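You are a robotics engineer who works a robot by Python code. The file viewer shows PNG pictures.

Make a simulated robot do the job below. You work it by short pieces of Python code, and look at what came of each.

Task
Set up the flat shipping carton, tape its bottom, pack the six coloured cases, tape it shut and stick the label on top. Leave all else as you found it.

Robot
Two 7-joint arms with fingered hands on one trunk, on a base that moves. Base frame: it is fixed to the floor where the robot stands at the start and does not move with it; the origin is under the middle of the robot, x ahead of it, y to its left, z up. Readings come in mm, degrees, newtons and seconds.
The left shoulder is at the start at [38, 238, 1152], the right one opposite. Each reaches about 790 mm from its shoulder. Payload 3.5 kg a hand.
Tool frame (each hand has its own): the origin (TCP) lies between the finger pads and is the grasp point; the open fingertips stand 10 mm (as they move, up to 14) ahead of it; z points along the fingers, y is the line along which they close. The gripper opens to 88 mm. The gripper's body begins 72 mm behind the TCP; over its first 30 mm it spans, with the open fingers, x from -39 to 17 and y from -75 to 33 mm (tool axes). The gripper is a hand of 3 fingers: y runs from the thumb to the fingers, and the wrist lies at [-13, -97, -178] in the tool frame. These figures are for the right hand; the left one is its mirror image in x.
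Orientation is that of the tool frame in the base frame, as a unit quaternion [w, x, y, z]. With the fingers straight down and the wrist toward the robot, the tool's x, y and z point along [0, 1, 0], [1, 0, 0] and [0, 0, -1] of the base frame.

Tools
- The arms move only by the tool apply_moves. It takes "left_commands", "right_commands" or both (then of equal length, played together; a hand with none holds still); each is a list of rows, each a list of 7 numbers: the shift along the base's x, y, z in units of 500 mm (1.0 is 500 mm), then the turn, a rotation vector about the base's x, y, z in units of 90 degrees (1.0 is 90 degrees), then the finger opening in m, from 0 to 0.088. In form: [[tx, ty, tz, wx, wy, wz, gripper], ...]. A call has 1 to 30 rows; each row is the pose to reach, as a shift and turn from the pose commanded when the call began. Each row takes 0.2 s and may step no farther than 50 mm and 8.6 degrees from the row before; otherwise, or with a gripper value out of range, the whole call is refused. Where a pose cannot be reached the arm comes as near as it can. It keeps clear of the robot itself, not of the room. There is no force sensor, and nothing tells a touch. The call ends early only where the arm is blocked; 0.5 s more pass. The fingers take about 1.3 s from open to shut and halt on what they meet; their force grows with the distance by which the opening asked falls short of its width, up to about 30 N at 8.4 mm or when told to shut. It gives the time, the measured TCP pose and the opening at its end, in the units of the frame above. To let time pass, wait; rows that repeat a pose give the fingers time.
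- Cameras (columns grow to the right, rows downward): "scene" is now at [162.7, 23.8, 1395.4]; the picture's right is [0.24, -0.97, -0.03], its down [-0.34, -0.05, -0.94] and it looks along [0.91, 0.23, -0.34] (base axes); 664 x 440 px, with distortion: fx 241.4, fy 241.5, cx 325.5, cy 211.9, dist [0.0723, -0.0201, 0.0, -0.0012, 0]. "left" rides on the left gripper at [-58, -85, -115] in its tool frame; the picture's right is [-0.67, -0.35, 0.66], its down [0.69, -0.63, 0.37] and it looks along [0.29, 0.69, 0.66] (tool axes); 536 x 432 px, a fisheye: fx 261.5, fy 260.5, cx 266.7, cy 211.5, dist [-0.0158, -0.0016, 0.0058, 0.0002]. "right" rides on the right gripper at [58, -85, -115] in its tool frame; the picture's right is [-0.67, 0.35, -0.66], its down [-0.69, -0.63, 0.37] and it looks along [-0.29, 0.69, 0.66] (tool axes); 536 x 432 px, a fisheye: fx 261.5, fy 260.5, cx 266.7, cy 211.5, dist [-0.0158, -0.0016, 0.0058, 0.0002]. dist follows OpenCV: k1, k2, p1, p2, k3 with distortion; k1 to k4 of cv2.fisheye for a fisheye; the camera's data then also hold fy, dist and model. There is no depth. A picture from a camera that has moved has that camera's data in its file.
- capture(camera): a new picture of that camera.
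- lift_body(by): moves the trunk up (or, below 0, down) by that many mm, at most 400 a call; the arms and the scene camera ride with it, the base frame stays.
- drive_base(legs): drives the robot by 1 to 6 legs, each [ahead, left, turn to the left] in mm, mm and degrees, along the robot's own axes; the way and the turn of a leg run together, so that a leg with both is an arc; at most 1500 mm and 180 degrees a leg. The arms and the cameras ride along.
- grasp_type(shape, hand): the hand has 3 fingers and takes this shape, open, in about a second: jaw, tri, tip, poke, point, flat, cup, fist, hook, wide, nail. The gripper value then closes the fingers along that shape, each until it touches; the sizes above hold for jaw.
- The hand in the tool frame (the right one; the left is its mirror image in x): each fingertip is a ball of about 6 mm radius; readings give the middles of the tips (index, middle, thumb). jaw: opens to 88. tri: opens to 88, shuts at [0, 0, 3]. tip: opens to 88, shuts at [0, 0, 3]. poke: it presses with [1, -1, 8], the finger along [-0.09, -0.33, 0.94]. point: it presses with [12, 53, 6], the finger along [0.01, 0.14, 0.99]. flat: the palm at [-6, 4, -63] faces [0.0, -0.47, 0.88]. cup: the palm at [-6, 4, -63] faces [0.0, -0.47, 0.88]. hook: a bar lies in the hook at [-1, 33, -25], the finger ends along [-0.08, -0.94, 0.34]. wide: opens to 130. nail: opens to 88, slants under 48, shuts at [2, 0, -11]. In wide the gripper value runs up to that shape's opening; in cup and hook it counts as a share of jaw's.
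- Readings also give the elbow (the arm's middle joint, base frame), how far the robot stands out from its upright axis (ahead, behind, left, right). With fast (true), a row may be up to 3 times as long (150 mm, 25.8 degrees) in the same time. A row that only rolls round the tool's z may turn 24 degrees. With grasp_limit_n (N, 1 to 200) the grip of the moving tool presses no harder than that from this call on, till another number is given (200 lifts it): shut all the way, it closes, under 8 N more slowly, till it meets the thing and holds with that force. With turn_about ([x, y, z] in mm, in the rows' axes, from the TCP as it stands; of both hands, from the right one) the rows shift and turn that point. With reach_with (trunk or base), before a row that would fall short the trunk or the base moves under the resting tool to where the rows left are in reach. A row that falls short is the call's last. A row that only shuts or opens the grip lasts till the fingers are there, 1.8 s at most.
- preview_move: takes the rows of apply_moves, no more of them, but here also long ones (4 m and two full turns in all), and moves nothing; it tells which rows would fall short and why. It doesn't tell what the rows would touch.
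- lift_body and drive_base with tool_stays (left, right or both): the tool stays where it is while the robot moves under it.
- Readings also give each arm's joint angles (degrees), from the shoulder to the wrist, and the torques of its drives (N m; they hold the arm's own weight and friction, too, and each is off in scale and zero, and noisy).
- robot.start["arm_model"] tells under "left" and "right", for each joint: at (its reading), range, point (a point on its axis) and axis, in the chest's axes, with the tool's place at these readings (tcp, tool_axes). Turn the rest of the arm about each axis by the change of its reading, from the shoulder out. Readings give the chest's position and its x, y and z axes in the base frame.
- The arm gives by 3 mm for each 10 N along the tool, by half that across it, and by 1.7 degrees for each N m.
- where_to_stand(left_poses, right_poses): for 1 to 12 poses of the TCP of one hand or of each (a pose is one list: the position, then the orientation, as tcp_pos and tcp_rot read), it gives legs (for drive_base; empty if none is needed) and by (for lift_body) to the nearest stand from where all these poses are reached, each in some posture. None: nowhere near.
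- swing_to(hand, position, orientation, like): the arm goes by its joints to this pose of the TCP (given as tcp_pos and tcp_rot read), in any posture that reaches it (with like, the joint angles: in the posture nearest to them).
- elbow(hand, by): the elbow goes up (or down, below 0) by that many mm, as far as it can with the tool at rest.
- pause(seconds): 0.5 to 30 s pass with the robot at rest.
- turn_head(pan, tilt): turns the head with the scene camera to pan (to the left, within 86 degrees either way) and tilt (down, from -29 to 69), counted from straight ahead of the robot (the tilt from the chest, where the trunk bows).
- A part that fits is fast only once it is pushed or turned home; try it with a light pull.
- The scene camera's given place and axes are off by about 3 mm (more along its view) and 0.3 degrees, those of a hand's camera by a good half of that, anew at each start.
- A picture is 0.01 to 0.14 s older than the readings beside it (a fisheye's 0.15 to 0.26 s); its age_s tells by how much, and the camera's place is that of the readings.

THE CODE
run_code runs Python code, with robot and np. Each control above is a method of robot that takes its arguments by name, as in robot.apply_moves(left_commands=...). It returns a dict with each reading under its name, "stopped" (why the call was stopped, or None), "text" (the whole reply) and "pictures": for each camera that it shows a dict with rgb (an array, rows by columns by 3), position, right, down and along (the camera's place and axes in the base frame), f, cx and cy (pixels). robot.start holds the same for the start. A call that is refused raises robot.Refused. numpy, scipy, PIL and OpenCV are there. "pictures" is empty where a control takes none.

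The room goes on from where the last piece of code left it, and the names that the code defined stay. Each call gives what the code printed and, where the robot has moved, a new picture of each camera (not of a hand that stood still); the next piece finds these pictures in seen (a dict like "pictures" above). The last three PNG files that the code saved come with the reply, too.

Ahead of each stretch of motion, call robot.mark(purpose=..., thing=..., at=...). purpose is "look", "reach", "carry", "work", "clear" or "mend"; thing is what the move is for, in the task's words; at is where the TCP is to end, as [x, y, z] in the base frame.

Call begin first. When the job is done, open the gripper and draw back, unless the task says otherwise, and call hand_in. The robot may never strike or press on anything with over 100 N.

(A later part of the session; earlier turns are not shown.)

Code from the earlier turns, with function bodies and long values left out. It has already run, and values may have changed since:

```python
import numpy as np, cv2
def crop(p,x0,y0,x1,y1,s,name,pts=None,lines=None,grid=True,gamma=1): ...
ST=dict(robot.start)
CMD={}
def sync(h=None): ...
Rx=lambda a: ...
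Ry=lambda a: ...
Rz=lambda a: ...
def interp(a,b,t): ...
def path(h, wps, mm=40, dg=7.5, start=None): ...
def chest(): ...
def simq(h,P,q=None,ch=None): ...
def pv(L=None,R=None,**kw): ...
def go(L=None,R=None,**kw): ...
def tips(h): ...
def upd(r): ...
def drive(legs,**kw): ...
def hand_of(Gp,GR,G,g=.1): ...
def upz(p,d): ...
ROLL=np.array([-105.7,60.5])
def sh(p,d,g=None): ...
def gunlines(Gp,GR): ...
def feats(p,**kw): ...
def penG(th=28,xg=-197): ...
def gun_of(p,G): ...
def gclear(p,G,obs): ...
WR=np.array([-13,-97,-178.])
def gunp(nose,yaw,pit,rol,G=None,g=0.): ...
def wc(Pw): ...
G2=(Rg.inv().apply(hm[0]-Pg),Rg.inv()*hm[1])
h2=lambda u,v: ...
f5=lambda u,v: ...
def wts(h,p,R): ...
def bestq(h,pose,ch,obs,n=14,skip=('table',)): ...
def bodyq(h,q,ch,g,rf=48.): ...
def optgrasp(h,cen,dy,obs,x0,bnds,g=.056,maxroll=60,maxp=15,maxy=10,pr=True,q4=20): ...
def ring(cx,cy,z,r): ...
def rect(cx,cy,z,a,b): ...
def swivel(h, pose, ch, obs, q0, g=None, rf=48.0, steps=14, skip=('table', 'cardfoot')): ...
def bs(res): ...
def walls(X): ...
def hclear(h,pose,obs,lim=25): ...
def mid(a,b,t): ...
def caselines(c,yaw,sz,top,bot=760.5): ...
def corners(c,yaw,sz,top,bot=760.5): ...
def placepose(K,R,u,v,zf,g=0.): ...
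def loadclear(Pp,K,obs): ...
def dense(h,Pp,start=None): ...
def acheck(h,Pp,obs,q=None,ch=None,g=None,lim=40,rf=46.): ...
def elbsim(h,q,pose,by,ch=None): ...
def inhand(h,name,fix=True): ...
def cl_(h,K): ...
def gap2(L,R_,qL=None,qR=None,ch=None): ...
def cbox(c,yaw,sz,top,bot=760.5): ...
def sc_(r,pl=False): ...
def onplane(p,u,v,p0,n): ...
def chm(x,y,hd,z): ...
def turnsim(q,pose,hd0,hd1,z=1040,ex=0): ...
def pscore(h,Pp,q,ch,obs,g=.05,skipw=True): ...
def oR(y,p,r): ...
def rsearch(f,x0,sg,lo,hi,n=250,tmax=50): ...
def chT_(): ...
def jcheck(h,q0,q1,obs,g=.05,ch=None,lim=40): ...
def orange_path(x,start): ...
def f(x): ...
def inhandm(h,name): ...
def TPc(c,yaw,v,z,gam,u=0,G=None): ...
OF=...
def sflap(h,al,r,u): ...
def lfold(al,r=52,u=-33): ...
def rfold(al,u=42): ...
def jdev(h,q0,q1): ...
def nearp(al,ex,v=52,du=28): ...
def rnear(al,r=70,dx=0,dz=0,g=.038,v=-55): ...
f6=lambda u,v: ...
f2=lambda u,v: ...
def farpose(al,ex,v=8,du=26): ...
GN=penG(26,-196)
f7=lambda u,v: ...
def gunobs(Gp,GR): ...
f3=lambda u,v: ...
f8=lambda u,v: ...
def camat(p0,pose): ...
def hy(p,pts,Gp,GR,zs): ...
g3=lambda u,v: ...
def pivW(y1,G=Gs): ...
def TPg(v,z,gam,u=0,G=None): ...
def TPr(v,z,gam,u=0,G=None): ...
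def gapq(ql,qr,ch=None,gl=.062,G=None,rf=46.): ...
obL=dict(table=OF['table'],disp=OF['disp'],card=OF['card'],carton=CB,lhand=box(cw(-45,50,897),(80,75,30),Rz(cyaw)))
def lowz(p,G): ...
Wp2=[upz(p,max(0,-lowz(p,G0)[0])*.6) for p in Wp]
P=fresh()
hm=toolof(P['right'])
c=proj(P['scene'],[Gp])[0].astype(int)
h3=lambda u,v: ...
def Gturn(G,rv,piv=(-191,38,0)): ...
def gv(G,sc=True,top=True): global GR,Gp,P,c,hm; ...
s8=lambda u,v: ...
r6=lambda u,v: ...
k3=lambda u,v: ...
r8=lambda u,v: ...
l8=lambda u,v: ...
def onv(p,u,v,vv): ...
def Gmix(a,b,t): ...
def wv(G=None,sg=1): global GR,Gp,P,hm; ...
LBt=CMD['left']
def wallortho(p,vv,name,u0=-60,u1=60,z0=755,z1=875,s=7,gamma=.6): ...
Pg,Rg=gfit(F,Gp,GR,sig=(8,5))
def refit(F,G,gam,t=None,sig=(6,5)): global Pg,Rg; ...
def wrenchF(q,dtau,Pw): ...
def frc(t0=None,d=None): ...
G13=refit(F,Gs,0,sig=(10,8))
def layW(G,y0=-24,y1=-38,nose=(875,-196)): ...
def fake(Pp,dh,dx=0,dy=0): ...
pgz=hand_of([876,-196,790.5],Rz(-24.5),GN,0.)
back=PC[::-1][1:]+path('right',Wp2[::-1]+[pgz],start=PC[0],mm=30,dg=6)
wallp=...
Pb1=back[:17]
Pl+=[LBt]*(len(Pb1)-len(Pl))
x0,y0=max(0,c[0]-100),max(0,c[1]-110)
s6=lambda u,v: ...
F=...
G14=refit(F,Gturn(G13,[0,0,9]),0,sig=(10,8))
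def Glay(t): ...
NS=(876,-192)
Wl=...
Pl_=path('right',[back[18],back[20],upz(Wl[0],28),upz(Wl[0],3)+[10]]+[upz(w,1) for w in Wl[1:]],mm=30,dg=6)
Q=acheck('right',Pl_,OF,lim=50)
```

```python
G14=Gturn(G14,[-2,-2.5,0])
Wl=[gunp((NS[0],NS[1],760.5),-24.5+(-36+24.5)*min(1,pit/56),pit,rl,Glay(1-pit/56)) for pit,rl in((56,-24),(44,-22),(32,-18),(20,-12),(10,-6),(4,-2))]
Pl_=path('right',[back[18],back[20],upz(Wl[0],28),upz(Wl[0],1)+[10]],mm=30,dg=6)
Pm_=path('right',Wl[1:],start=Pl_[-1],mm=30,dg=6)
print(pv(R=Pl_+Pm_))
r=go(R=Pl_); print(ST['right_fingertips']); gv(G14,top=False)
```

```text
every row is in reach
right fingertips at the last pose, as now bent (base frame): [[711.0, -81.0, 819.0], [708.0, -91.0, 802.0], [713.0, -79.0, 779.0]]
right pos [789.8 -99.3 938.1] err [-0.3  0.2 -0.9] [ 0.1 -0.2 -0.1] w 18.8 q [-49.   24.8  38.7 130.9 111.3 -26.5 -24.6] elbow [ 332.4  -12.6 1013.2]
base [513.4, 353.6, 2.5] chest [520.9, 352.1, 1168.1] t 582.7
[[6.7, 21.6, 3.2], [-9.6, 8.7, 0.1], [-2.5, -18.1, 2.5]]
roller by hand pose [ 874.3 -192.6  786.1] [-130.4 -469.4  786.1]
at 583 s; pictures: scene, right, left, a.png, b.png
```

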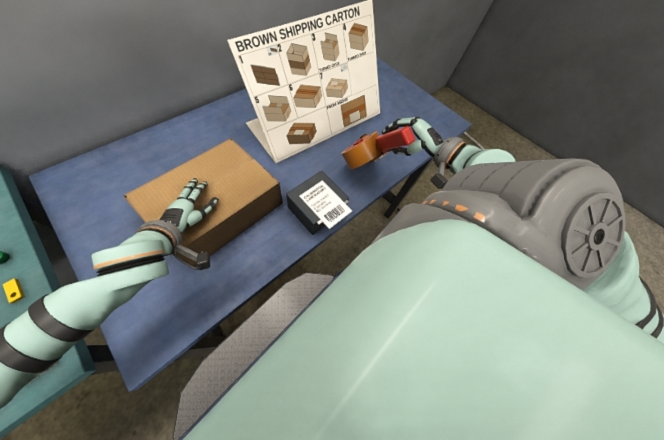

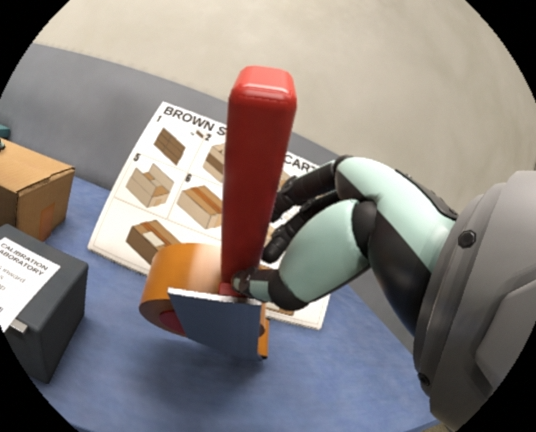

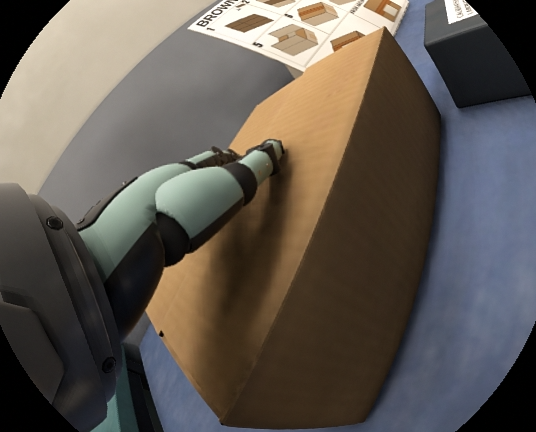

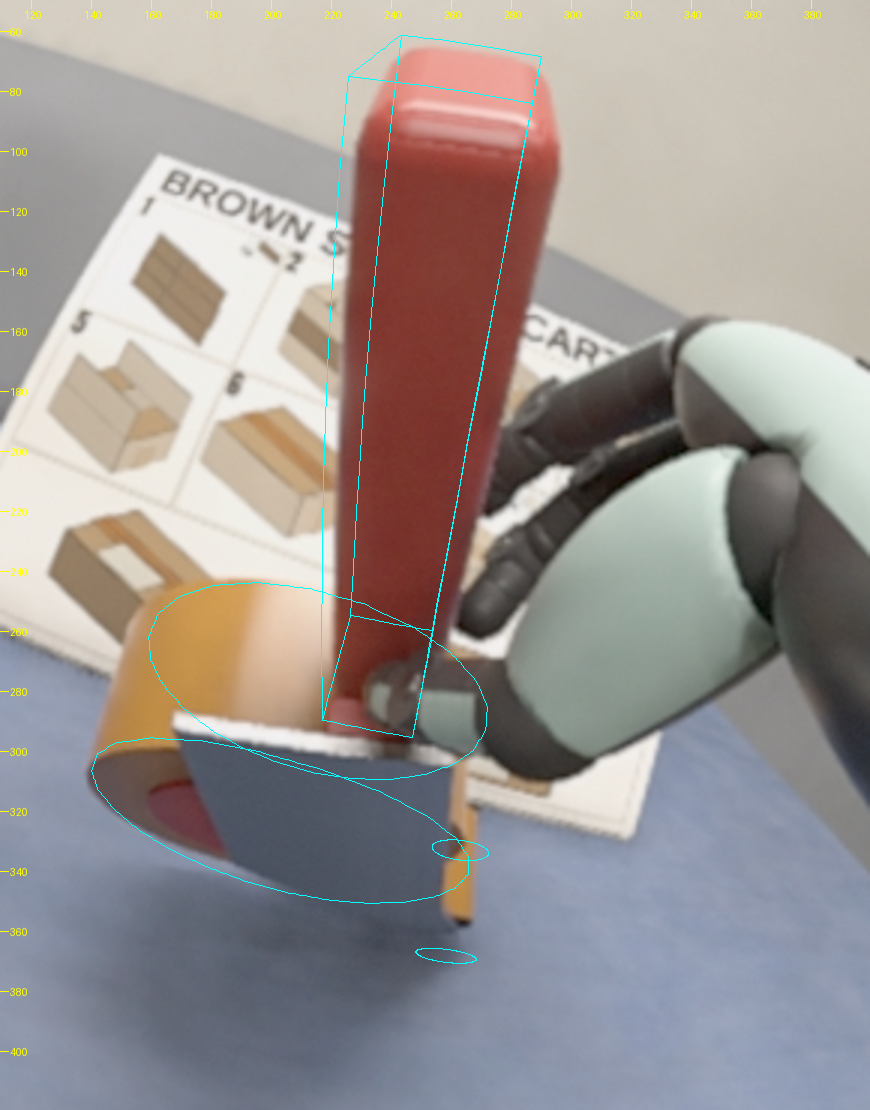

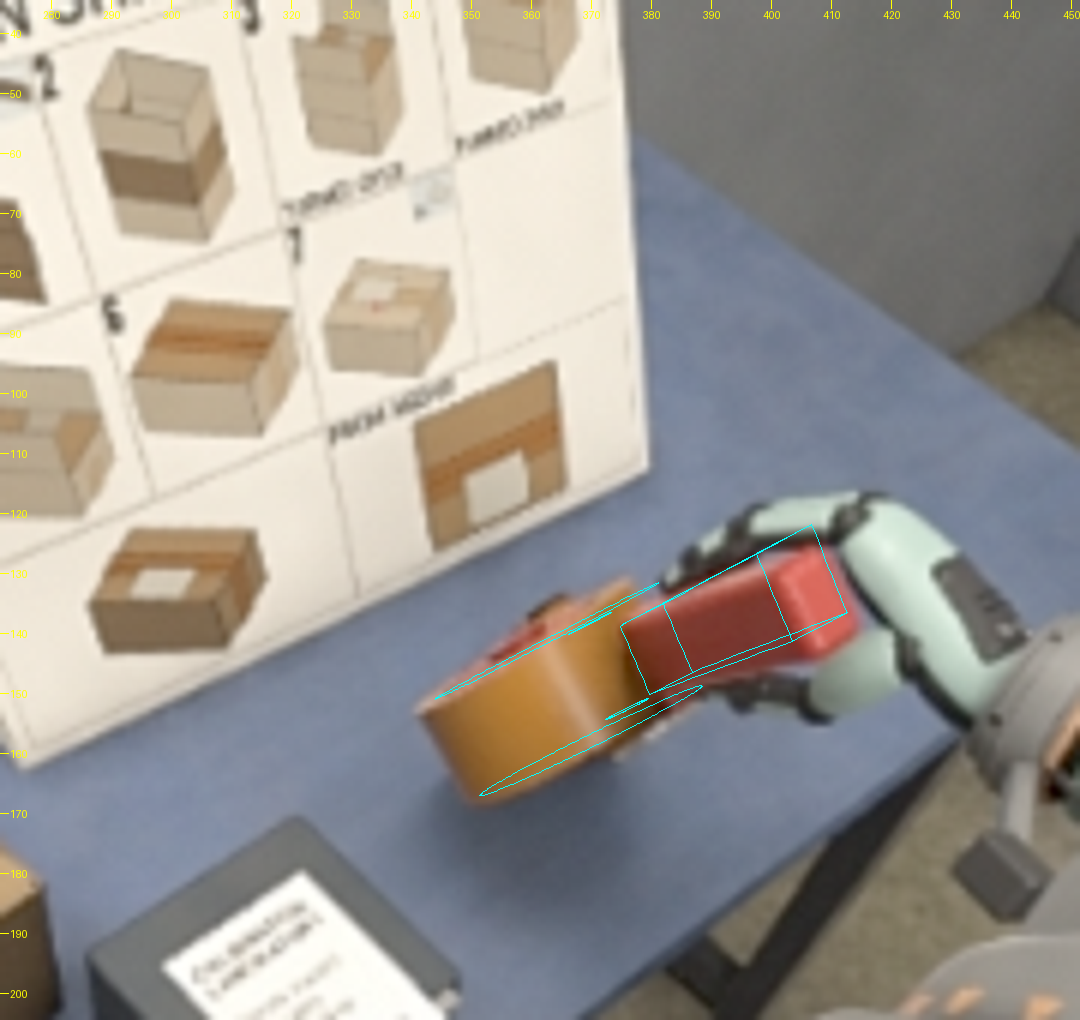

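```python
x0,y0=max(0,c[0]-100),max(0,c[1]-110); s6=lambda u,v:(x0+u/6-.5,y0+v/6-.5)
F=feats(P['right'],handle=[k3(357,150),k3(343,320),k3(337,500),k3(332,690),k3(560,170),k3(525,330),k3(485,500),k3(452,630),k3(440,45),k3(520,55)],roll=[k3(230,579),k3(170,590),k3(115,670),k3(305,588)],rim_m=[k3(86,775),k3(115,820),k3(200,858),k3(130,750)],roller=[k3(477,815),k3(475,865),k3(472,915)])
F+=feats(P['scene'],roll=[s6(425,730),s6(465,790)],rim=[s6(520,635),s6(610,585)],rim_m=[s6(570,775)],handle=[s6(680,598),s6(770,560),s6(720,680),s6(810,660)],at_roller=[s6(553,608)])
G15=refit(F,Gturn(G14,[5,3,-1]),0,sig=(10,8)); print(lowz([hm[0],hm[1],0],G15))
crop(P['scene'],x0,y0,x0+180,y0+170,6,'/tmp/a.png',gamma=.7,lines=gunlines(Pg,Rg))
def plow(p,G):
    a,b=gun_of(p,G); t=np.linspace(0,6.28,24); X_=np.vstack([np.stack([ROLL[0]+54*np.cos(t),ROLL[1]+54*np.sin(t),np.full(24,-24)],1)]); Y_=np.array([[-180,18,-28],[-180,80,-28],[-70,70,-28],[5,0,-28]])
    return [round(float((a+b.apply(Z))[:,2].min()-760.5)) for Z in(X_,Y_[:3],Y_[3:])],b.as_euler('ZYX',degrees=True).round().tolist()
for w in Wl: print(plow(w,G15))
```

```text
roller [ 890.3 -187.4  793.7] euler zyx [-30.   52.7 -26.2]
[('rhandle', 1.0), ('rhandle', 0.6), ('rhandle', -0.4), ('rhandle', -1.5), ('rhandle', -0.3), ('rhandle', 0.5), ('rhandle', 1.4), ('rhandle', 2.0), ('rhandle', -0.1), ('rhandle', 0.3), ('rroll', 0.3), ('rroll', 0.3), ('rroll', -0.3), ('rroll', -0.5), ('rrim-', 0.5), ('rrim-', -0.2), ('rrim-', 0.0), ('rrim-', 1.4), ('rroller', 3.0), ('rroller', 2.1), ('rroller', 0.9), ('sroll', 5.6), ('sroll', 4.1), ('srim', 2.0), ('srim', 0.4), ('srim-', 1.9), ('shandle', -0.6), ('shandle', 1.7), ('shandle', 0.9), ('shandle', 0.2), ('s@roller', 5.1)]
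[-195.6   29.4   -5.5] [20.8 -0.5  7.6]
roller in carton [-114.2 -464.6  793.7] rot vs ideal (gun axes) [  4.9 -32.7 -18. ]
tips in gun [[-196.3, 28.6, 17.3], [-190.1, 18.9, -0.3], [-192.5, 35.2, -22.7]]
(np.float64(7.9), [890.0, -187.0])
([42, 54, 13], [-30.0, 53.0, -26.0])
([31, 41, 17], [-31.0, 40.0, -28.0])
([21, 30, 21], [-31.0, 28.0, -25.0])
([13, 20, 23], [-31.0, 15.0, -20.0])
([8, 12, 21], [-31.0, 6.0, -14.0])
([4, 5, 19], [-31.0, -0.0, -10.0])
at 583 s; pictures: b.png, a.png
```

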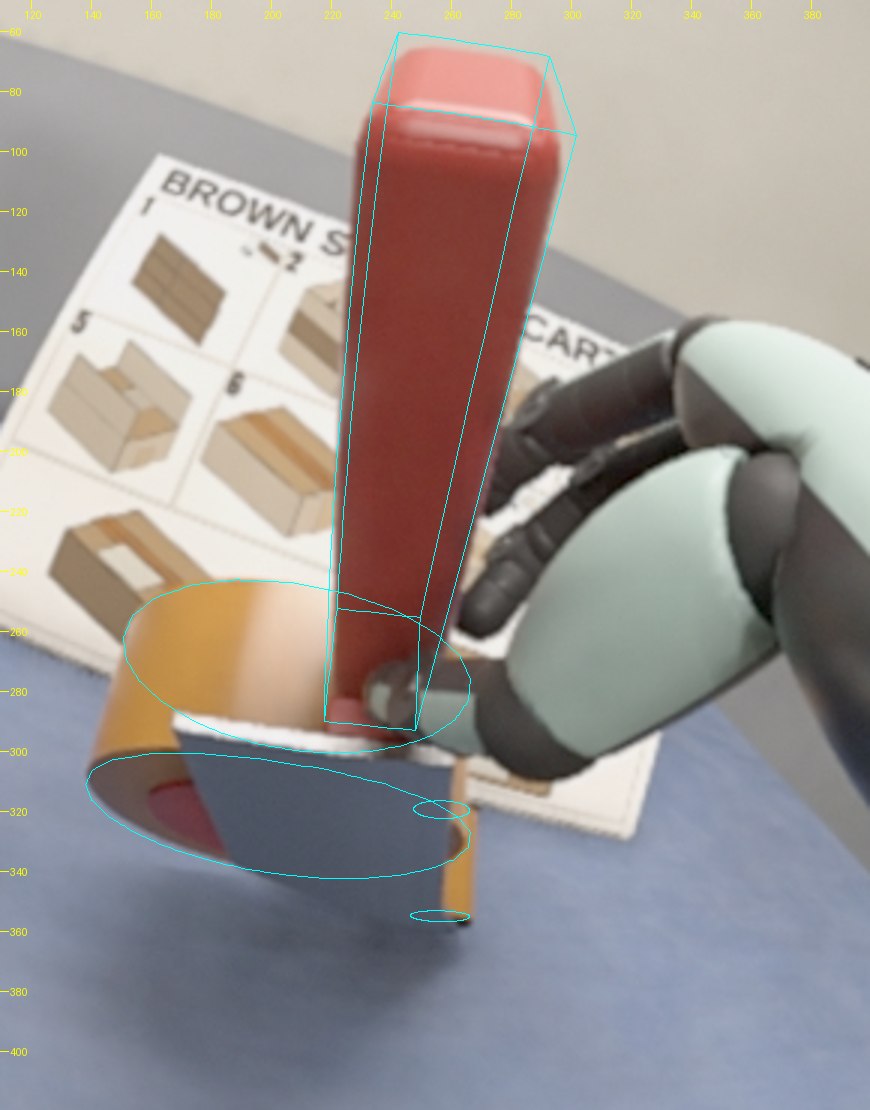

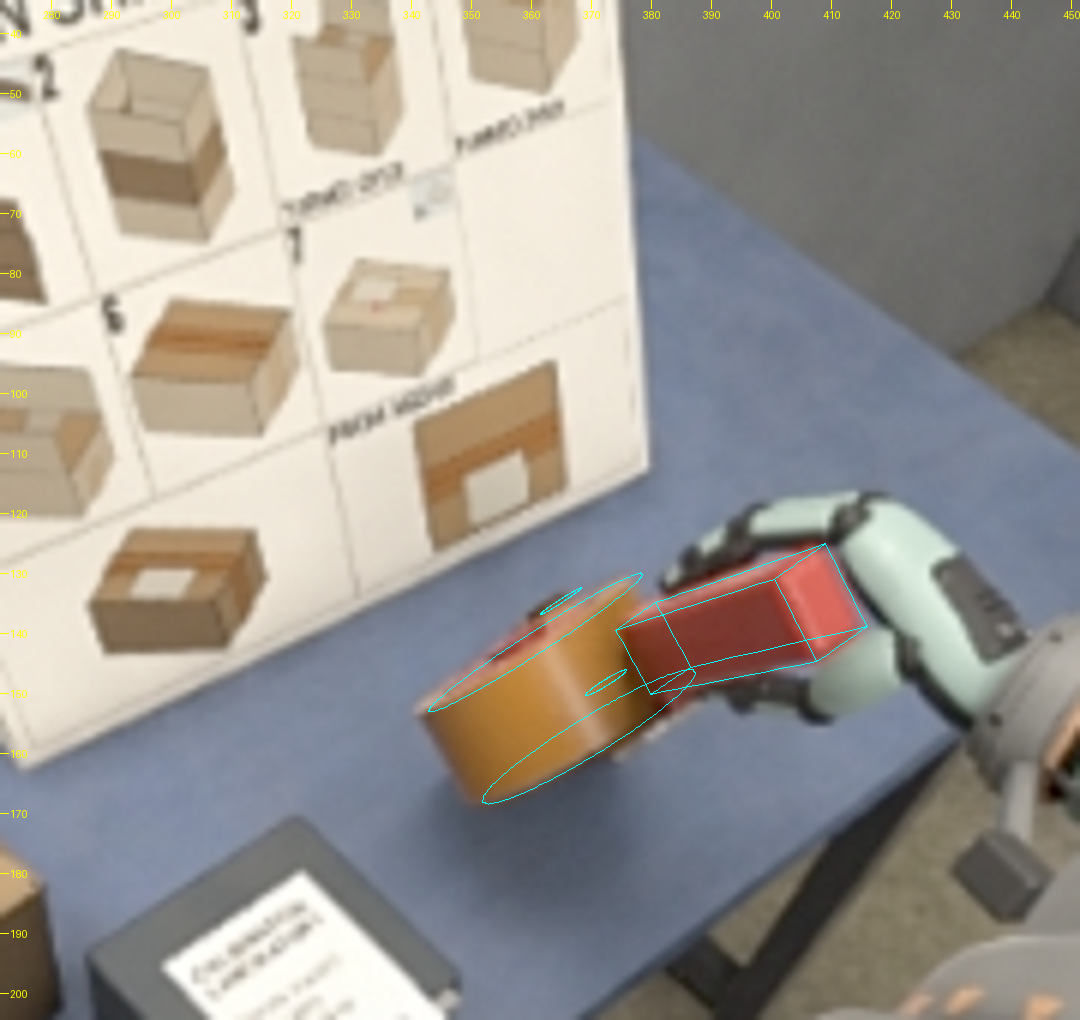

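```python
NS=(884,-190)
Wl=[gunp((NS[0],NS[1],760.5+2),-26+(-30+26)*min(1,pit/52),pit,rl,Gturn(G15,[0,0,-4*(1-pit/52)])) for pit,rl in((50,-25),(42,-24),(32,-20),(20,-14),(10,-8),(3,-4))]
for w in Wl: print(plow(w,G15))
Pm_=path('right',Wl,mm=30,dg=6); print(pv(R=Pm_),Wl[-1][0].round())
r=go(R=Pm_); print(ST['right_fingertips']); gv(G15,top=False)
```

```text
([35, 46, 8], [-30.0, 50.0, -25.0])
([27, 37, 9], [-30.0, 42.0, -25.0])
([19, 27, 9], [-30.0, 31.0, -21.0])
([11, 16, 8], [-30.0, 19.0, -15.0])
([7, 8, 6], [-30.0, 10.0, -9.0])
([4, 2, 4], [-30.0, 3.0, -4.0])
right hand would fall short: row 8, 9, 10, 11, 12 (row 8: the arm would meet the robot's body; short by 13.0 mm and 5.0 degrees; another posture of the arm reaches the last pose; with reach_with the robot looks for a place from which the rows are in reach)
right fingertips at the last pose, as now bent (base frame): [[721.0, -76.0, 816.0], [720.0, -88.0, 799.0], [724.0, -75.0, 776.0]] [721. -77. 794.]
right hand would fall short: row 8, 9, 10, 11, 12 (row 8: the arm would meet the robot's body; short by 13.0 mm and 5.0 degrees; another posture of the arm reaches the last pose; with reach_with the robot looks for a place from which the rows are in reach)
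right fingertips at the last pose, as now bent (base frame): [[721.0, -76.0, 816.0], [720.0, -88.0, 799.0], [724.0, -75.0, 776.0]]
Traceback (most recent call last):
  File "code419", line 5, in <module>
    r=go(R=Pm_); print(ST['right_fingertips']); gv(G15,top=False)
  File "code20", line 15, in go
    print(t); raise RuntimeError('preview falls short')
              ^^^^^^^^^^^^^^^^^^^^^^^^^^^^^^^^^^^^^^^^^
RuntimeError: preview falls short
at 583 s; pictures: scene
```

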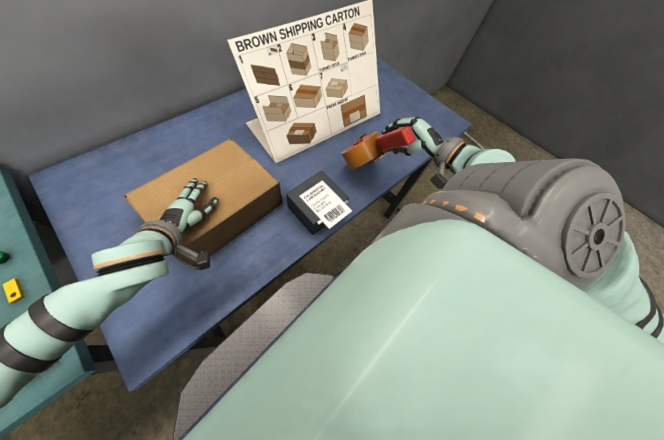

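```python
ch=chest(); q0=np.array(ST['right_joint angles'])
for a in swivel('right',CMD['right'],ch,OF,q0,steps=16): print(a[3],a[4],a[5])
for w in Wl[1:]:
    print('--',w[0].round(),(w[0]+w[1].apply(WR)).round())
    rr=swivel('right',w,ch,OF,[-50,45,10,115,30,55,-15],steps=10)
    for a in (rr or [])[::3]: print('   ',a[3],a[4],a[5])
```

```text
-5 [-59.  41.  31. 131. 169.  -7. -86.] [ 330.  -73. 1090.]
3 [-59.  40.  31. 131. 161.  -8. -77.] [ 329.  -70. 1086.]
-5 [-59.  41.  31. 131. 169.  -7. -86.] [ 330.  -73. 1090.]
3 [-59.  40.  31. 131. 161.  -8. -77.] [ 329.  -70. 1086.]
-5 [-59.  41.  31. 131. 169.  -7. -86.] [ 330.  -73. 1090.]
3 [-59.  40.  31. 131. 161.  -8. -77.] [ 329.  -70. 1086.]
-5 [-59.  41.  31. 131. 169.  -7. -86.] [ 330.  -73. 1090.]
3 [-59.  40.  31. 131. 161.  -8. -77.] [ 329.  -70. 1086.]
-6 [-59.  41.  31. 131. 170.  -7. -86.] [ 330.  -73. 1090.]
3 [-59.  41.  31. 131. 161.  -8. -78.] [ 329.  -70. 1086.]
8 [-58.  40.  32. 131. 153.  -8. -70.] [ 329.  -67. 1082.]
8 [-58.  39.  32. 131. 145.  -9. -62.] [ 328.  -64. 1077.]
9 [-57.  37.  33. 131. 137. -10. -53.] [ 328.  -60. 1071.]
10 [-56.  36.  33. 131. 129. -12. -45.] [ 327.  -54. 1063.]
12 [-54.  34.  34. 131. 121. -15. -37.] [ 327.  -47. 1052.]
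13 [-52.  30.  36. 131. 114. -19. -29.] [ 328.  -35. 1037.]
13 [-49.  26.  38. 131. 109. -25. -23.] [ 332.  -19. 1015.]
13 [-45.  21.  41. 131. 106. -33. -18.] [340.  -1. 991.]
12 [-41.  16.  44. 132. 105. -41. -14.] [353.  19. 966.]
12 [-36.  11.  48. 132. 104. -49. -11.] [370.  38. 943.]
12 [-31.   7.  53. 132. 104. -58.  -9.] [391.  56. 922.]
12 [-26.   3.  57. 132. 104. -66.  -7.] [414.  73. 905.]
12 [-20.  -0.  62. 132. 105. -75.  -4.] [440.  87. 890.]
11 [-14.  -3.  68. 133. 106. -83.  -2.] [468.  99. 878.]
11 [ -8.  -5.  73. 133. 108. -91.  -0.] [496. 109. 870.]
11 [ -3.  -6.  79. 133. 109. -99.   2.] [525. 117. 865.]
11 [   3.   -7.   84.  133.  111. -108.    5.] [554. 122. 862.]
11 [   9.   -8.   90.  133.  114. -116.    8.] [582. 126. 862.]
11 [  15.   -7.   95.  133.  117. -124.   11.] [609. 127. 864.]
11 [  20.   -7.  100.  133.  120. -132.   14.] [634. 127. 868.]
11 [  25.   -6.  104.  133.  124. -141.   19.] [656. 126. 874.]
11 [  28.   -5.  108.  133.  128. -149.   23.] [675. 124. 879.]
7 [  31.   -3.  111.  133.  134. -157.   29.] [690. 121. 885.]
-- [759. -92. 909.] [ 559. -109.  938.]
    3 [-63.  45.  15. 124.  40.  36.  11.] [ 330.  -80. 1109.]
    3 [-63.  45.  15. 124.  40.  36.  11.] [ 330.  -80. 1109.]
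    3 [-63.  45.  15. 124.  40.  36.  11.] [ 330.  -80. 1109.]
    3 [-63.  45.  15. 124.  40.  36.  11.] [ 330.  -80. 1109.]
    6 [-60.  38.  19. 124.  25.  29.  26.] [ 317.  -52. 1082.]
    9 [-57.  29.  24. 125.   0.  25.  50.] [ 310.  -19. 1051.]
    12 [-54.  21.  28. 125. -25.  26.  73.] [ 312.   12. 1022.]
-- [743. -84. 883.] [540. -93. 877.]
    27 [-26.  89. -59. 117.  44. 121. -49.] [ 534. -188. 1148.]
    23 [-43.  82. -35. 116.  47. 105. -40.] [ 484. -180. 1145.]
    12 [-54.  69. -16. 116.  45.  85. -27.] [ 417. -153. 1129.]
    8 [-58.  51.  -1. 115.  37.  65. -11.] [ 355. -102. 1097.]
    10 [-56.  35.   9. 115.  21.  50.  10.] [ 322.  -42. 1056.]
    13 [-53.  22.  18. 116.  -1.  44.  32.] [ 314.   13. 1018.]
    17 [-49.  10.  27. 116. -25.  44.  53.] [323.  62. 983.]
-- [730. -79. 848.] [533. -79. 796.]
    23 [-16.  75. -68. 101.  24. 141. -64.] [ 523. -171. 1068.]
    36 [-30.  69. -47. 101.  29. 122. -48.] [ 473. -159. 1066.]
    25 [-41.  58. -27. 100.  28. 103. -33.] [ 415. -128. 1053.]
    20 [-46.  42.  -9. 100.  20.  85. -15.] [ 365.  -74. 1029.]
    19 [-47.  26.   6. 100.   5.  73.   5.] [340.  -7. 996.]
    22 [-44.  11.  19. 100. -16.  68.  25.] [343.  59. 962.]
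    20 [-37.  -3.  35. 100. -39.  71.  43.] [372. 117. 930.]
-- [723. -77. 817.] [541. -72. 727.]
    3 [-13.  61. -66.  84.   3. 161. -75.] [ 513. -139. 1005.]
    23 [-21.  57. -51.  83.  12. 141. -56.] [ 479. -128. 1002.]
    36 [-30.  48. -32.  83.  13. 122. -36.] [432. -98. 991.]
    30 [-36.  34. -12.  83.   6. 106. -18.] [393. -47. 972.]
    29 [-37.  19.   6.  82.  -9.  95.   1.] [377.  17. 945.]
    27 [-33.   4.  25.  83. -28.  91.  19.] [391.  81. 918.]
    15 [-24.  -8.  45.  83. -49.  95.  33.] [429. 133. 895.]
-- [721. -77. 794.] [554. -70. 679.]
    3 [-16.  48. -51.  68.  -5. 161. -65.] [491. -96. 959.]
    5 [-16.  47. -50.  68.  -4. 159. -62.] [489. -95. 958.]
    25 [-23.  40. -33.  68.   0. 139. -41.] [456. -71. 950.]
    39 [-27.  29. -12.  67.  -6. 123. -21.] [427. -27. 934.]
    38 [-28.  15.  10.  67. -20. 113.  -3.] [418.  30. 913.]
    25 [-23.   2.  32.  68. -39. 111.  13.] [436.  84. 892.]
    16 [-14.  -7.  54.  68. -60. 115.  24.] [475. 124. 876.]
at 583 s; pictures: none, as the robot has not moved
```

```python
def allow(p,G):
    a,b=gun_of(p,G); t=np.linspace(0,6.28,24); Z=np.vstack([np.stack([ROLL[0]+54*np.cos(t),ROLL[1]+54*np.sin(t),np.full(24,-24)],1),np.stack([12*np.cos(t),12*np.sin(t),np.full(24,-27)],1),[[-180,18,-28],[-180,80,-28],[-70,70,-28]]]); return (a+b.apply(Z))[:,2].min()-760.5
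def seat(R,G,ns,gap=2):
    p=hand_of([ns[0],ns[1],800],R*G[1].inv(),G,0.); return upz(p,gap-allow(p,G))
Wref=[Wp2[4],Wp2[3],Wp2[2],Wp2[1],Wp2[0],pgz]
Wg=[gunp((884,-190,762.5),-26+(-30+26)*min(1,pit/52),pit,rl,Gturn(G15,[0,0,-4*(1-pit/52)])) for pit,rl in((52,-25),(42,-24),(32,-20),(20,-14),(10,-8),(3,-4))]
res={}
for nm,S in dict(a=(.5,0,0,.4,.8,1),b=(.3,0,0,0,.5,1),c=(.5,.2,.2,.5,.8,1),d=(0,0,0,0,0,.5),e=(.6,.4,.4,.6,.8,1)).items():
    for ns in((884,-190),(884,-205),(895,-190)):
        W=[seat(interp(a,b,s)[1],G15,ns) for a,b,s in zip(Wref,Wg,S)]
        Pp=path('right',W,mm=30,dg=6); t=pv(R=Pp); print(nm,ns,len(Pp),t[:110].split('\n')[0],[plow(w,G15)[1] for w in W[:4]] if ns==(884,-190) else '',W[-1][0].round()); res[nm,ns]=(W,Pp)
```

```text
a (884, -190) 15 right hand would fall short: row 10, 11, 12, 13, 14, 15 (row 10: the arm would meet the robot's body; short by [[-35.0, 52.0, -32.0], [-39.0, 40.0, -38.0], [-36.0, 28.0, -38.0], [-33.0, 18.0, -24.0]] [729. -67. 794.]
a (884, -205) 15 right hand would fall short: row 11, 12, 13, 14, 15 (row 11: the arm would meet the robot's body; short by 10.  [729. -82. 794.]
a (895, -190) 15 right hand would fall short: row 11, 12, 13, 14, 15 (row 11: the arm would meet the robot's body; short by 12.  [740. -67. 794.]
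b (884, -190) 15 right hand would fall short: row 10, 11, 12, 13, 14, 15 (row 10: the arm would meet the robot's body; short by [[-37.0, 51.0, -35.0], [-39.0, 40.0, -38.0], [-36.0, 28.0, -38.0], [-34.0, 16.0, -31.0]] [729. -67. 794.]
b (884, -205) 15 right hand would fall short: row 10, 11, 12, 13, 14, 15 (row 10: the arm would meet the robot's body; short by  [729. -82. 794.]
b (895, -190) 15 right hand would fall short: row 10, 11, 12, 13, 14, 15 (row 10: the arm would meet the robot's body; short by  [740. -67. 794.]
c (884, -190) 13 right hand would fall short: row 8, 9, 10, 11, 12, 13 (row 8: the arm would meet the robot's body; short by 6. [[-35.0, 52.0, -32.0], [-37.0, 40.0, -36.0], [-35.0, 29.0, -35.0], [-32.0, 18.0, -23.0]] [729. -67. 794.]
c (884, -205) 13 right hand would fall short: row 9, 10, 11, 12, 13 (row 9: the arm would meet the robot's body; short by 11.0   [729. -82. 794.]
c (895, -190) 13 right hand would fall short: row 9, 10, 11, 12, 13 (row 9: the arm would meet the robot's body; short by 13.0   [740. -67. 794.]
d (884, -190) 15 right hand would fall short: row 11, 12, 13, 14, 15 (row 11: the arm would meet the robot's body; short by 13. [[-40.0, 51.0, -39.0], [-39.0, 40.0, -38.0], [-36.0, 28.0, -38.0], [-34.0, 16.0, -31.0]] [731. -65. 800.]
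d (884, -205) 15 right hand would fall short: row 11, 12, 13, 14, 15 (row 11: the arm would meet the robot's body; short by 7.0  [731. -80. 800.]
d (895, -190) 15 every row is in reach  [742. -65. 800.]
e (884, -190) 13 right hand would fall short: row 8, 9, 10, 11, 12, 13 (row 8: the arm would meet the robot's body; short by 7. [[-34.0, 52.0, -31.0], [-35.0, 41.0, -33.0], [-34.0, 30.0, -31.0], [-32.0, 18.0, -21.0]] [729. -67. 794.]
e (884, -205) 13 right hand would fall short: row 9, 10, 11, 12, 13 (row 9: the arm would meet the robot's body; short by 12.0   [729. -82. 794.]
e (895, -190) 13 right hand would fall short: row 8, 9, 10, 11, 12, 13 (row 8: the arm would meet the robot's body; short by 4.  [740. -67. 794.]
at 583 s; pictures: scene
```

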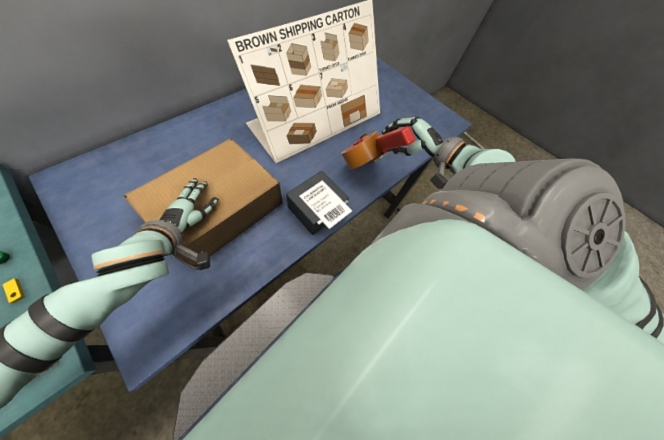

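```python
def cand(tcp,yaw,rl_end,ys):
    gp=np.array([tcp[0],tcp[1],790.5])-Rz(yaw).apply([-196,38.2,0]); ns=gp[:2]
    W=[]
    for pit,rl in((50,-26),(42,-26),(32,-24),(20,-18+rl_end*.6),(10,-11+rl_end*.9),(2,-4+rl_end)):
        f=min(1,pit/52); n_=np.array([890,-187])*f**2+ns*(1-f**2)
        G=Gturn(G15,[0,0,-6*(1-f)]); W.append(seat(Rz(yaw+(ys-yaw)*f)*Ry(pit)*Rx(rl)*G[1],G,n_))
    pg_=hand_of(gp,Rz(yaw),GN,0.)
    up=[gunp((ns[0],ns[1],760.5),yaw-5+(ys-yaw)*min(1,pit/50),pit,16.5*max(0,1-(pit-4)/28),(G2[0]+[3,0,0],G2[1])) for pit in(10,20,32,44,55)]
    return W,pg_,up,gp
out={}
for tcp in((716,-90),(720,-115),(720,-140)):
    for yaw in(-20,-27,-34):
        for rl in(0,-8):
            W,pg_,up,gp=cand(tcp,yaw,rl,-32)
            t1=pv(R=path('right',W,mm=30,dg=6)); ok1=t1.startswith('every')
            t2=pv(R=path('right',W+[pg_]+up,mm=40,dg=8)) if ok1 else ''
            print(tcp,yaw,rl,gp[:2].round(),ok1,t2[:100].split('\n')[0] if ok1 else t1[28:120].split('\n')[0]); out[tcp,yaw,rl]=(W,pg_,up,gp)
```

```text
(716, -90) -20 0 [ 887. -193.] False  row 9, 10, 11, 12, 13 (row 9: the arm would meet the robot's body; short by 8.0 mm and 3.0 
(716, -90) -20 -8 [ 887. -193.] False  row 10, 11, 12 (row 10: joint 5 at its end (1 is at the shoulder); short by 9.0 mm and 4.0 
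(716, -90) -27 0 [ 873. -213.] False  row 8, 9, 10, 11, 12, 13 (row 8: the arm would meet the robot's body; short by 6.0 mm and 2
(716, -90) -27 -8 [ 873. -213.] False  row 9, 10, 11, 12 (row 9: the arm would meet the robot's body; short by 8.0 mm and 4.0 degr
(716, -90) -34 0 [ 857. -231.] False  row 8, 9, 10, 11, 12, 13 (row 8: the arm would meet the robot's body; short by 14.0 mm and 
(716, -90) -34 -8 [ 857. -231.] False  row 8, 9, 10, 11, 12 (row 8: the arm would meet the robot's body; short by 6.0 mm and 2.0 d
(720, -115) -20 0 [ 891. -218.] False  row 11, 12, 13 (row 11: joint 5 at its end (1 is at the shoulder); short by 10.0 mm and 4.0
(720, -115) -20 -8 [ 891. -218.] False  row 10, 11, 12 (row 10: joint 5 at its end (1 is at the shoulder); short by 8.0 mm and 4.0 
(720, -115) -27 0 [ 877. -238.] False  row 11, 12, 13 (row 11: joint 5 at its end (1 is at the shoulder); short by 5.0 mm and 2.0 
(720, -115) -27 -8 [ 877. -238.] False  row 10, 11, 12 (row 10: joint 5 at its end (1 is at the shoulder); short by 3.0 mm and 1.0 
(720, -115) -34 0 [ 861. -256.] False  row 12, 13 (row 12: joint 5 at its end (1 is at the shoulder); short by 11.0 mm and 5.0 deg
(720, -115) -34 -8 [ 861. -256.] False  row 11, 12 (row 11: joint 5 at its end (1 is at the shoulder); short by 8.0 mm and 4.0 degr
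(720, -140) -20 0 [ 891. -243.] False  row 11, 12, 13 (row 11: joint 5 at its end (1 is at the shoulder); short by 9.0 mm and 3.0 
(720, -140) -20 -8 [ 891. -243.] False  row 10, 11, 12 (row 10: joint 5 at its end (1 is at the shoulder); short by 7.0 mm and 3.0 
(720, -140) -27 0 [ 877. -263.] False  row 12, 13 (row 12: joint 5 at its end (1 is at the shoulder); short by 12.0 mm and 6.0 deg
(720, -140) -27 -8 [ 877. -263.] False  row 11, 12 (row 11: joint 5 at its end (1 is at the shoulder); short by 11.0 mm and 6.0 deg
(720, -140) -34 0 [ 861. -281.] False  row 12, 13 (row 12: joint 5 at its end (1 is at the shoulder); short by 7.0 mm and 4.0 degr
(720, -140) -34 -8 [ 861. -281.] False  row 11, 12 (row 11: joint 5 at its end (1 is at the shoulder); short by 6.0 mm and 3.0 degr
at 583 s; pictures: scene
```

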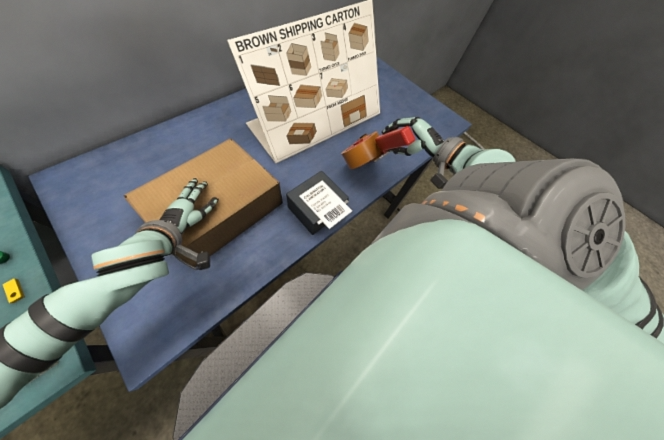

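```python
def cand2(dy,dr,nx,ny):
    gp=np.array([716,-92,790.5])-Rz(-24).apply([-196,38.2,0]); W=[]
    for pit,rl,w in((51,-26,.7),(43,-25,1),(33,-22,1),(20,-15,.6),(10,-9,.25),(2,-4,0)):
        f=min(1,pit/52); n_=np.array([890,-187])*f+gp[:2]*(1-f)+np.array([nx,ny])*w
        G=Gturn(G15,[0,0,-4*(1-f)]); W.append(seat(Rz(-24-6*f+dy*w)*Ry(pit)*Rx(rl+dr*w)*G[1],G,n_))
    return W
for nx,ny in((0,0),(20,0),(10,-20)):
    print(nx,ny)
    for dy in(-8,0,8,16,24):
        print('  yaw',dy,[int(pv(R=path('right',cand2(dy,dr,nx,ny),mm=30,dg=6)).startswith('every')) for dr in(-14,-7,0,7,14)])
```

```text
0 0
  yaw -8 [0, 0, 0, 1, 1]
  yaw 0 [0, 0, 0, 0, 0]
  yaw 8 [0, 0, 0, 0, 0]
  yaw 16 [0, 0, 0, 0, 0]
  yaw 24 [0, 0, 0, 0, 0]
20 0
  yaw -8 [0, 0, 0, 1, 1]
  yaw 0 [0, 0, 0, 0, 0]
  yaw 8 [0, 0, 0, 0, 0]
  yaw 16 [0, 0, 0, 0, 0]
  yaw 24 [0, 0, 0, 0, 0]
10 -20
  yaw -8 [0, 0, 0, 1, 1]
  yaw 0 [0, 0, 0, 0, 0]
  yaw 8 [0, 0, 0, 0, 0]
  yaw 16 [0, 0, 0, 0, 0]
  yaw 24 [0, 0, 0, 0, 0]
at 583 s; pictures: scene
```

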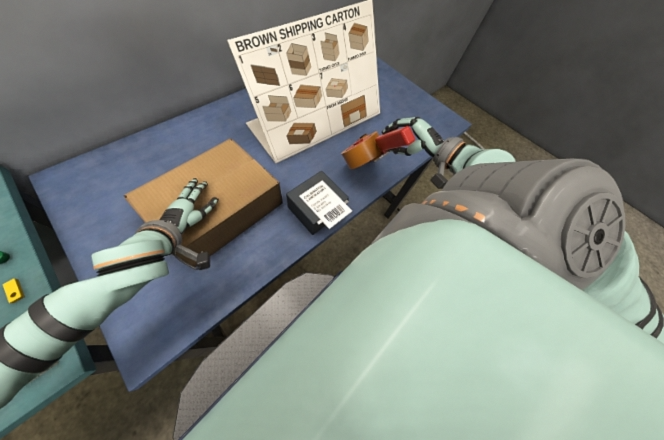

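```python
for dy in(-4,-8,-12,-16,-20):
    print('  yaw',dy,[int(pv(R=path('right',cand2(dy,dr,5,-5),mm=30,dg=6)).startswith('every')) for dr in(0,4,8,12,16,20)])
W=cand2(-12,12,5,-5); Pp=path('right',W,mm=30,dg=6); Q,E=simq('right',Pp); print(Q.round(),E.round(3)); print([plow(w,G15) for w in W]); print([gclear(p,G15,{k:OF[k] for k in('disp','card')}) for p in W])
```

```text
yaw -4 [0, 0, 0, 0, 0, 1]
  yaw -8 [0, 1, 1, 1, 1, 1]
  yaw -12 [1, 1, 1, 1, 1, 1]
  yaw -16 [1, 1, 1, 1, 1, 1]
  yaw -20 [1, 1, 1, 1, 1, 1]
[[-51.  27.  33. 133.  95. -15. -15.]
 [-47.  20.  32. 136.  73. -15.   4.]
 [-42.  10.  33. 138.  65. -22.   9.]
 [-44.   7.  28. 136.  63. -11.   0.]
 [-46.   7.  21. 134.  61.   3.  -8.]
 [-49.  17.  12. 129.  53.  25. -11.]
 [-49.  19.   7. 124.  42.  39. -10.]
 [-49.  22.   4. 117.  32.  51.  -7.]
 [-47.  23.   2. 110.  24.  62.  -5.]
 [-45.  24.   1. 103.  16.  72.  -4.]
 [-41.  24.   1.  93.   7.  84.  -3.]
 [-36.  23.   1.  82.  -2.  98.  -4.]
 [-31.  23.   2.  72.  -9. 109.  -5.]
 [-26.  22.   3.  61. -18. 122.  -8.]] [0. 0. 0. 0. 0. 0. 0. 0. 0. 0. 0. 0. 0. 0.]
[([41, 52, 7], [-38.0, 51.0, -18.0]), ([37, 46, 7], [-42.0, 43.0, -14.0]), ([30, 36, 7], [-42.0, 33.0, -11.0]), ([18, 21, 5], [-36.0, 20.0, -9.0]), ([9, 9, 4], [-31.0, 10.0, -7.0]), ([4, 3, 5], [-28.0, 2.0, -4.0])]
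[{'disp': 59, 'card': 68}, {'disp': 58, 'card': 73}, {'disp': 57, 'card': 81}, {'disp': 61, 'card': 91}, {'disp': 68, 'card': 98}, {'disp': 75, 'card': 98}]
at 583 s; pictures: scene
```

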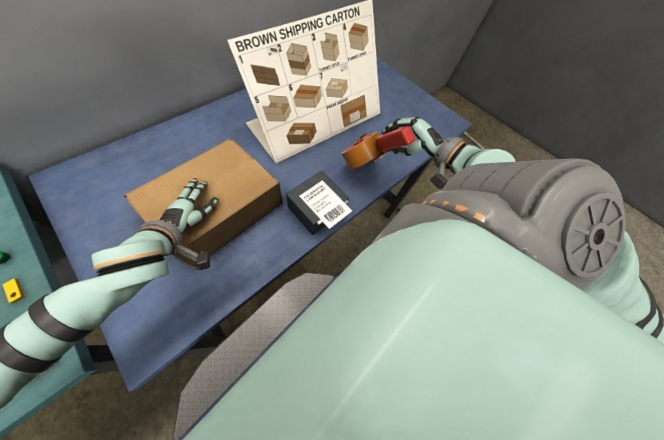

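```python
W=cand2(-12,10,3,-3); Pp=path('right',W[:-1]+[W[-1]+[10]],mm=28,dg=6)
r=go(R=Pp); print(ST['right_fingertips']); gv(G15,top=False)
```

```text
right pos [712.3 -98.  792.8] err [-0.6  0.6  0.6] [ 0.2 -0.1  0. ] w 20.0 q [-25.9  22.2   3.6  60.5 -17.9 122.8  -7.4] elbow [429.7  -1.6 923.4]
base [513.5, 353.6, 2.5] chest [521.1, 352.3, 1168.0] t 587.0
[[6.8, 20.5, 4.6], [-9.6, 8.7, 0.1], [-1.7, -18.9, 1.9]]
roller by hand pose [ 870.  -216.1  792.1] [-135.2 -492.8  792.1]
at 587 s; pictures: scene, right, left, a.png, b.png
```

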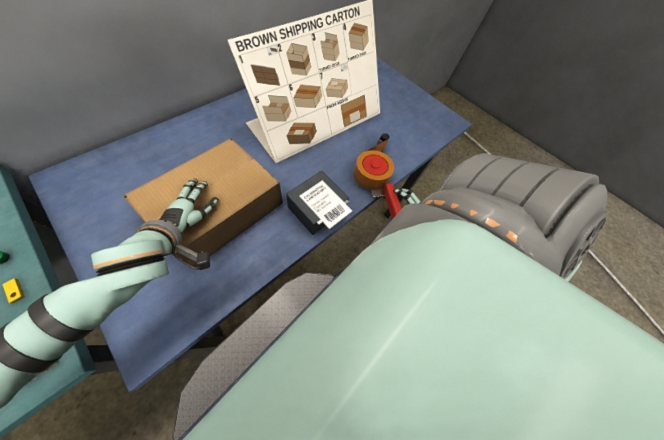

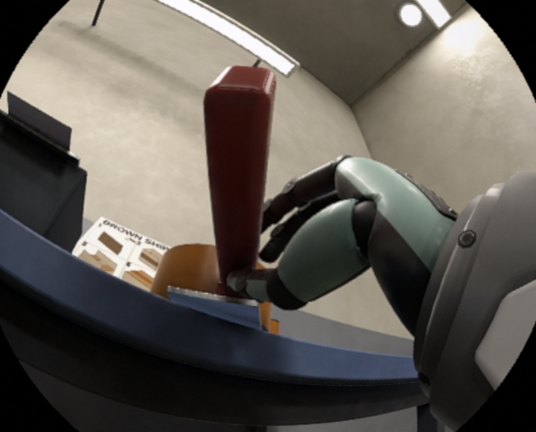

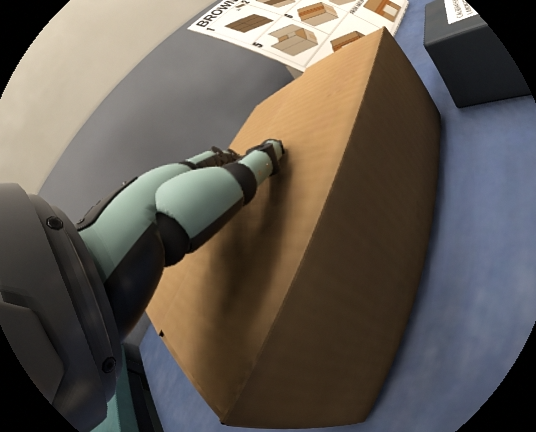

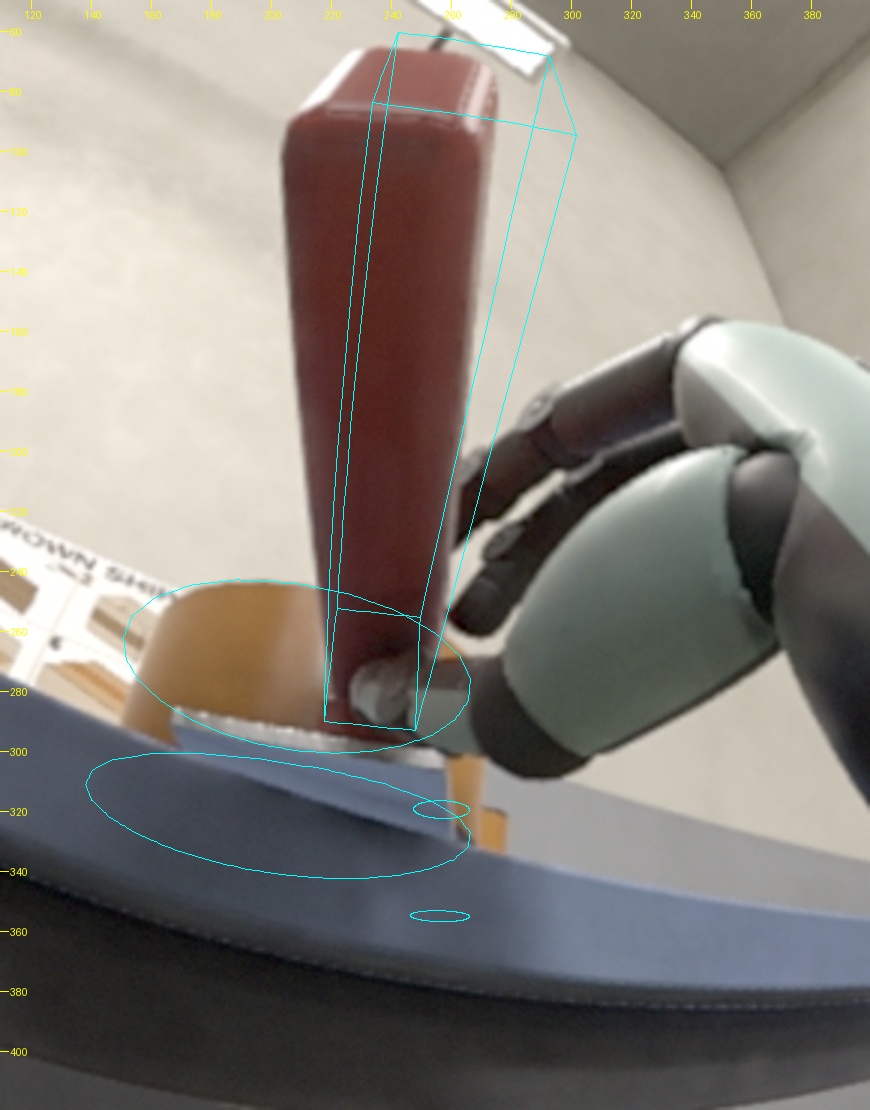

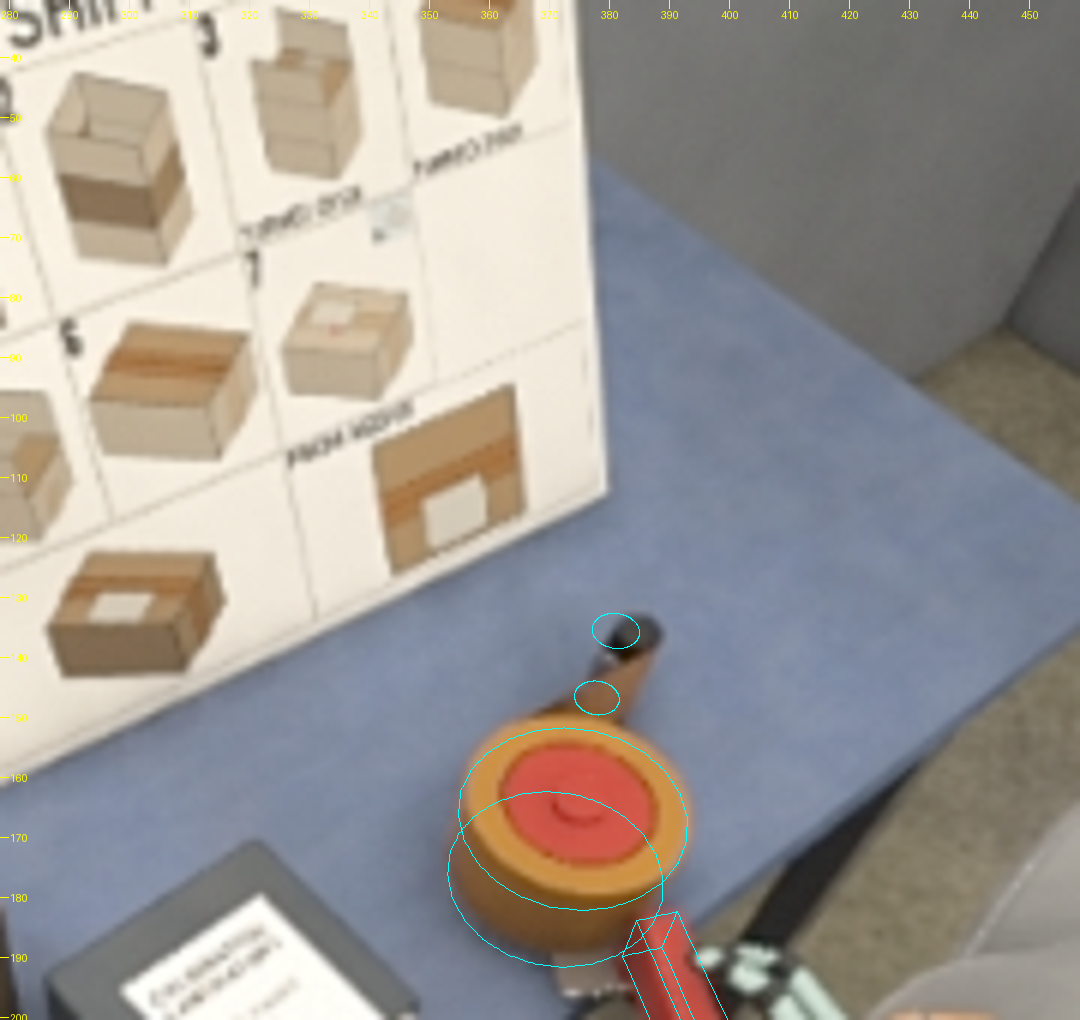

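```python
x0,y0=max(0,c[0]-100),max(0,c[1]-110); s6=lambda u,v:(x0+u/6-.5,y0+v/6-.5)
F=feats(P['right'],handle=[k3(282,160),k3(293,330),k3(308,500),k3(325,680),k3(497,110),k3(478,300),k3(455,500),k3(432,630),k3(380,47),k3(460,52)],roll=[k3(240,580),k3(170,605),k3(135,690),k3(305,583)],roller=[k3(507,830)])
F+=feats(P['scene'],at_roller=[s6(636,634)],at_roll=[s6(578,805)],rim=[s6(463,790),s6(570,715),s6(691,815),s6(590,895)],rim_m=[s6(450,860),s6(560,953)])
G16=refit(F,Gturn(G15,[0,0,5]),0,sig=(10,8))
yw=Rg.as_euler('ZYX',degrees=True)[0]; GPa=np.array([Pg[0],Pg[1],790.]); GRa=Rz(yw); print(GPa,yw,(GPa+GRa.apply([-115,48,0])).round())
GN2=penG(26,-199)
pg=hand_of(GPa,GRa,GN2,.058); nr=sh(pg,GRa.apply([0,-3,0])+[0,0,.5]); print(nr[0].round(1))
a=sh(CMD['right'],[0,0,-4]); a2=sh(a,[0,0,0],.058)
Pn=path('right',[nr],start=a2,mm=6,dg=6)+[nr]
print(pv(R=[a,a2]+Pn)); acheck('right',Pn,{'table':OF['table']},lim=50)
```

```text
roller [ 864.5 -226.2  788. ] euler zyx [-31.8   3.   -1. ]
[('rhandle', 2.1), ('rhandle', 1.2), ('rhandle', 0.3), ('rhandle', -0.3), ('rhandle', 1.1), ('rhandle', 1.6), ('rhandle', 2.2), ('rhandle', 1.1), ('rhandle', 0.8), ('rhandle', 1.0), ('rroll', 0.9), ('rroll', -0.1), ('rroll', -1.5), ('rroll', 0.7), ('rroller', 3.6), ('s@roller', 1.1), ('s@roll', 1.7), ('srim', 2.5), ('srim', 1.9), ('srim', -2.0), ('srim', 0.1), ('srim-', 1.3), ('srim-', -1.0)]
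[-197.7   27.5   -7.9] [17.6 -1.2 11.6]
roller in carton [-140.9 -502.8  788. ] rot vs ideal (gun axes) [ 25.6 -84.1 -25.8]
tips in gun [[-198.0, 29.1, 14.1], [-191.7, 17.7, -2.0], [-195.4, 33.0, -26.0]]
[ 864.5 -226.2  790. ] -31.84907008657231 [ 792. -125.  790.]
[714.  -91.3 790.5]
every row is in reach
right fingertips at the last pose, as now bent (base frame): [[718.0, -86.0, 810.0], [712.0, -101.0, 798.0], [715.0, -93.0, 771.0]]
right n 5 err 0.002 margin 35 qend [-31.  19.   7.  70. -18. 109. -20.] elb [403.  13. 928.] {'table': (18, 'thumb', 0)}
at 587 s; pictures: scene, b.png
```

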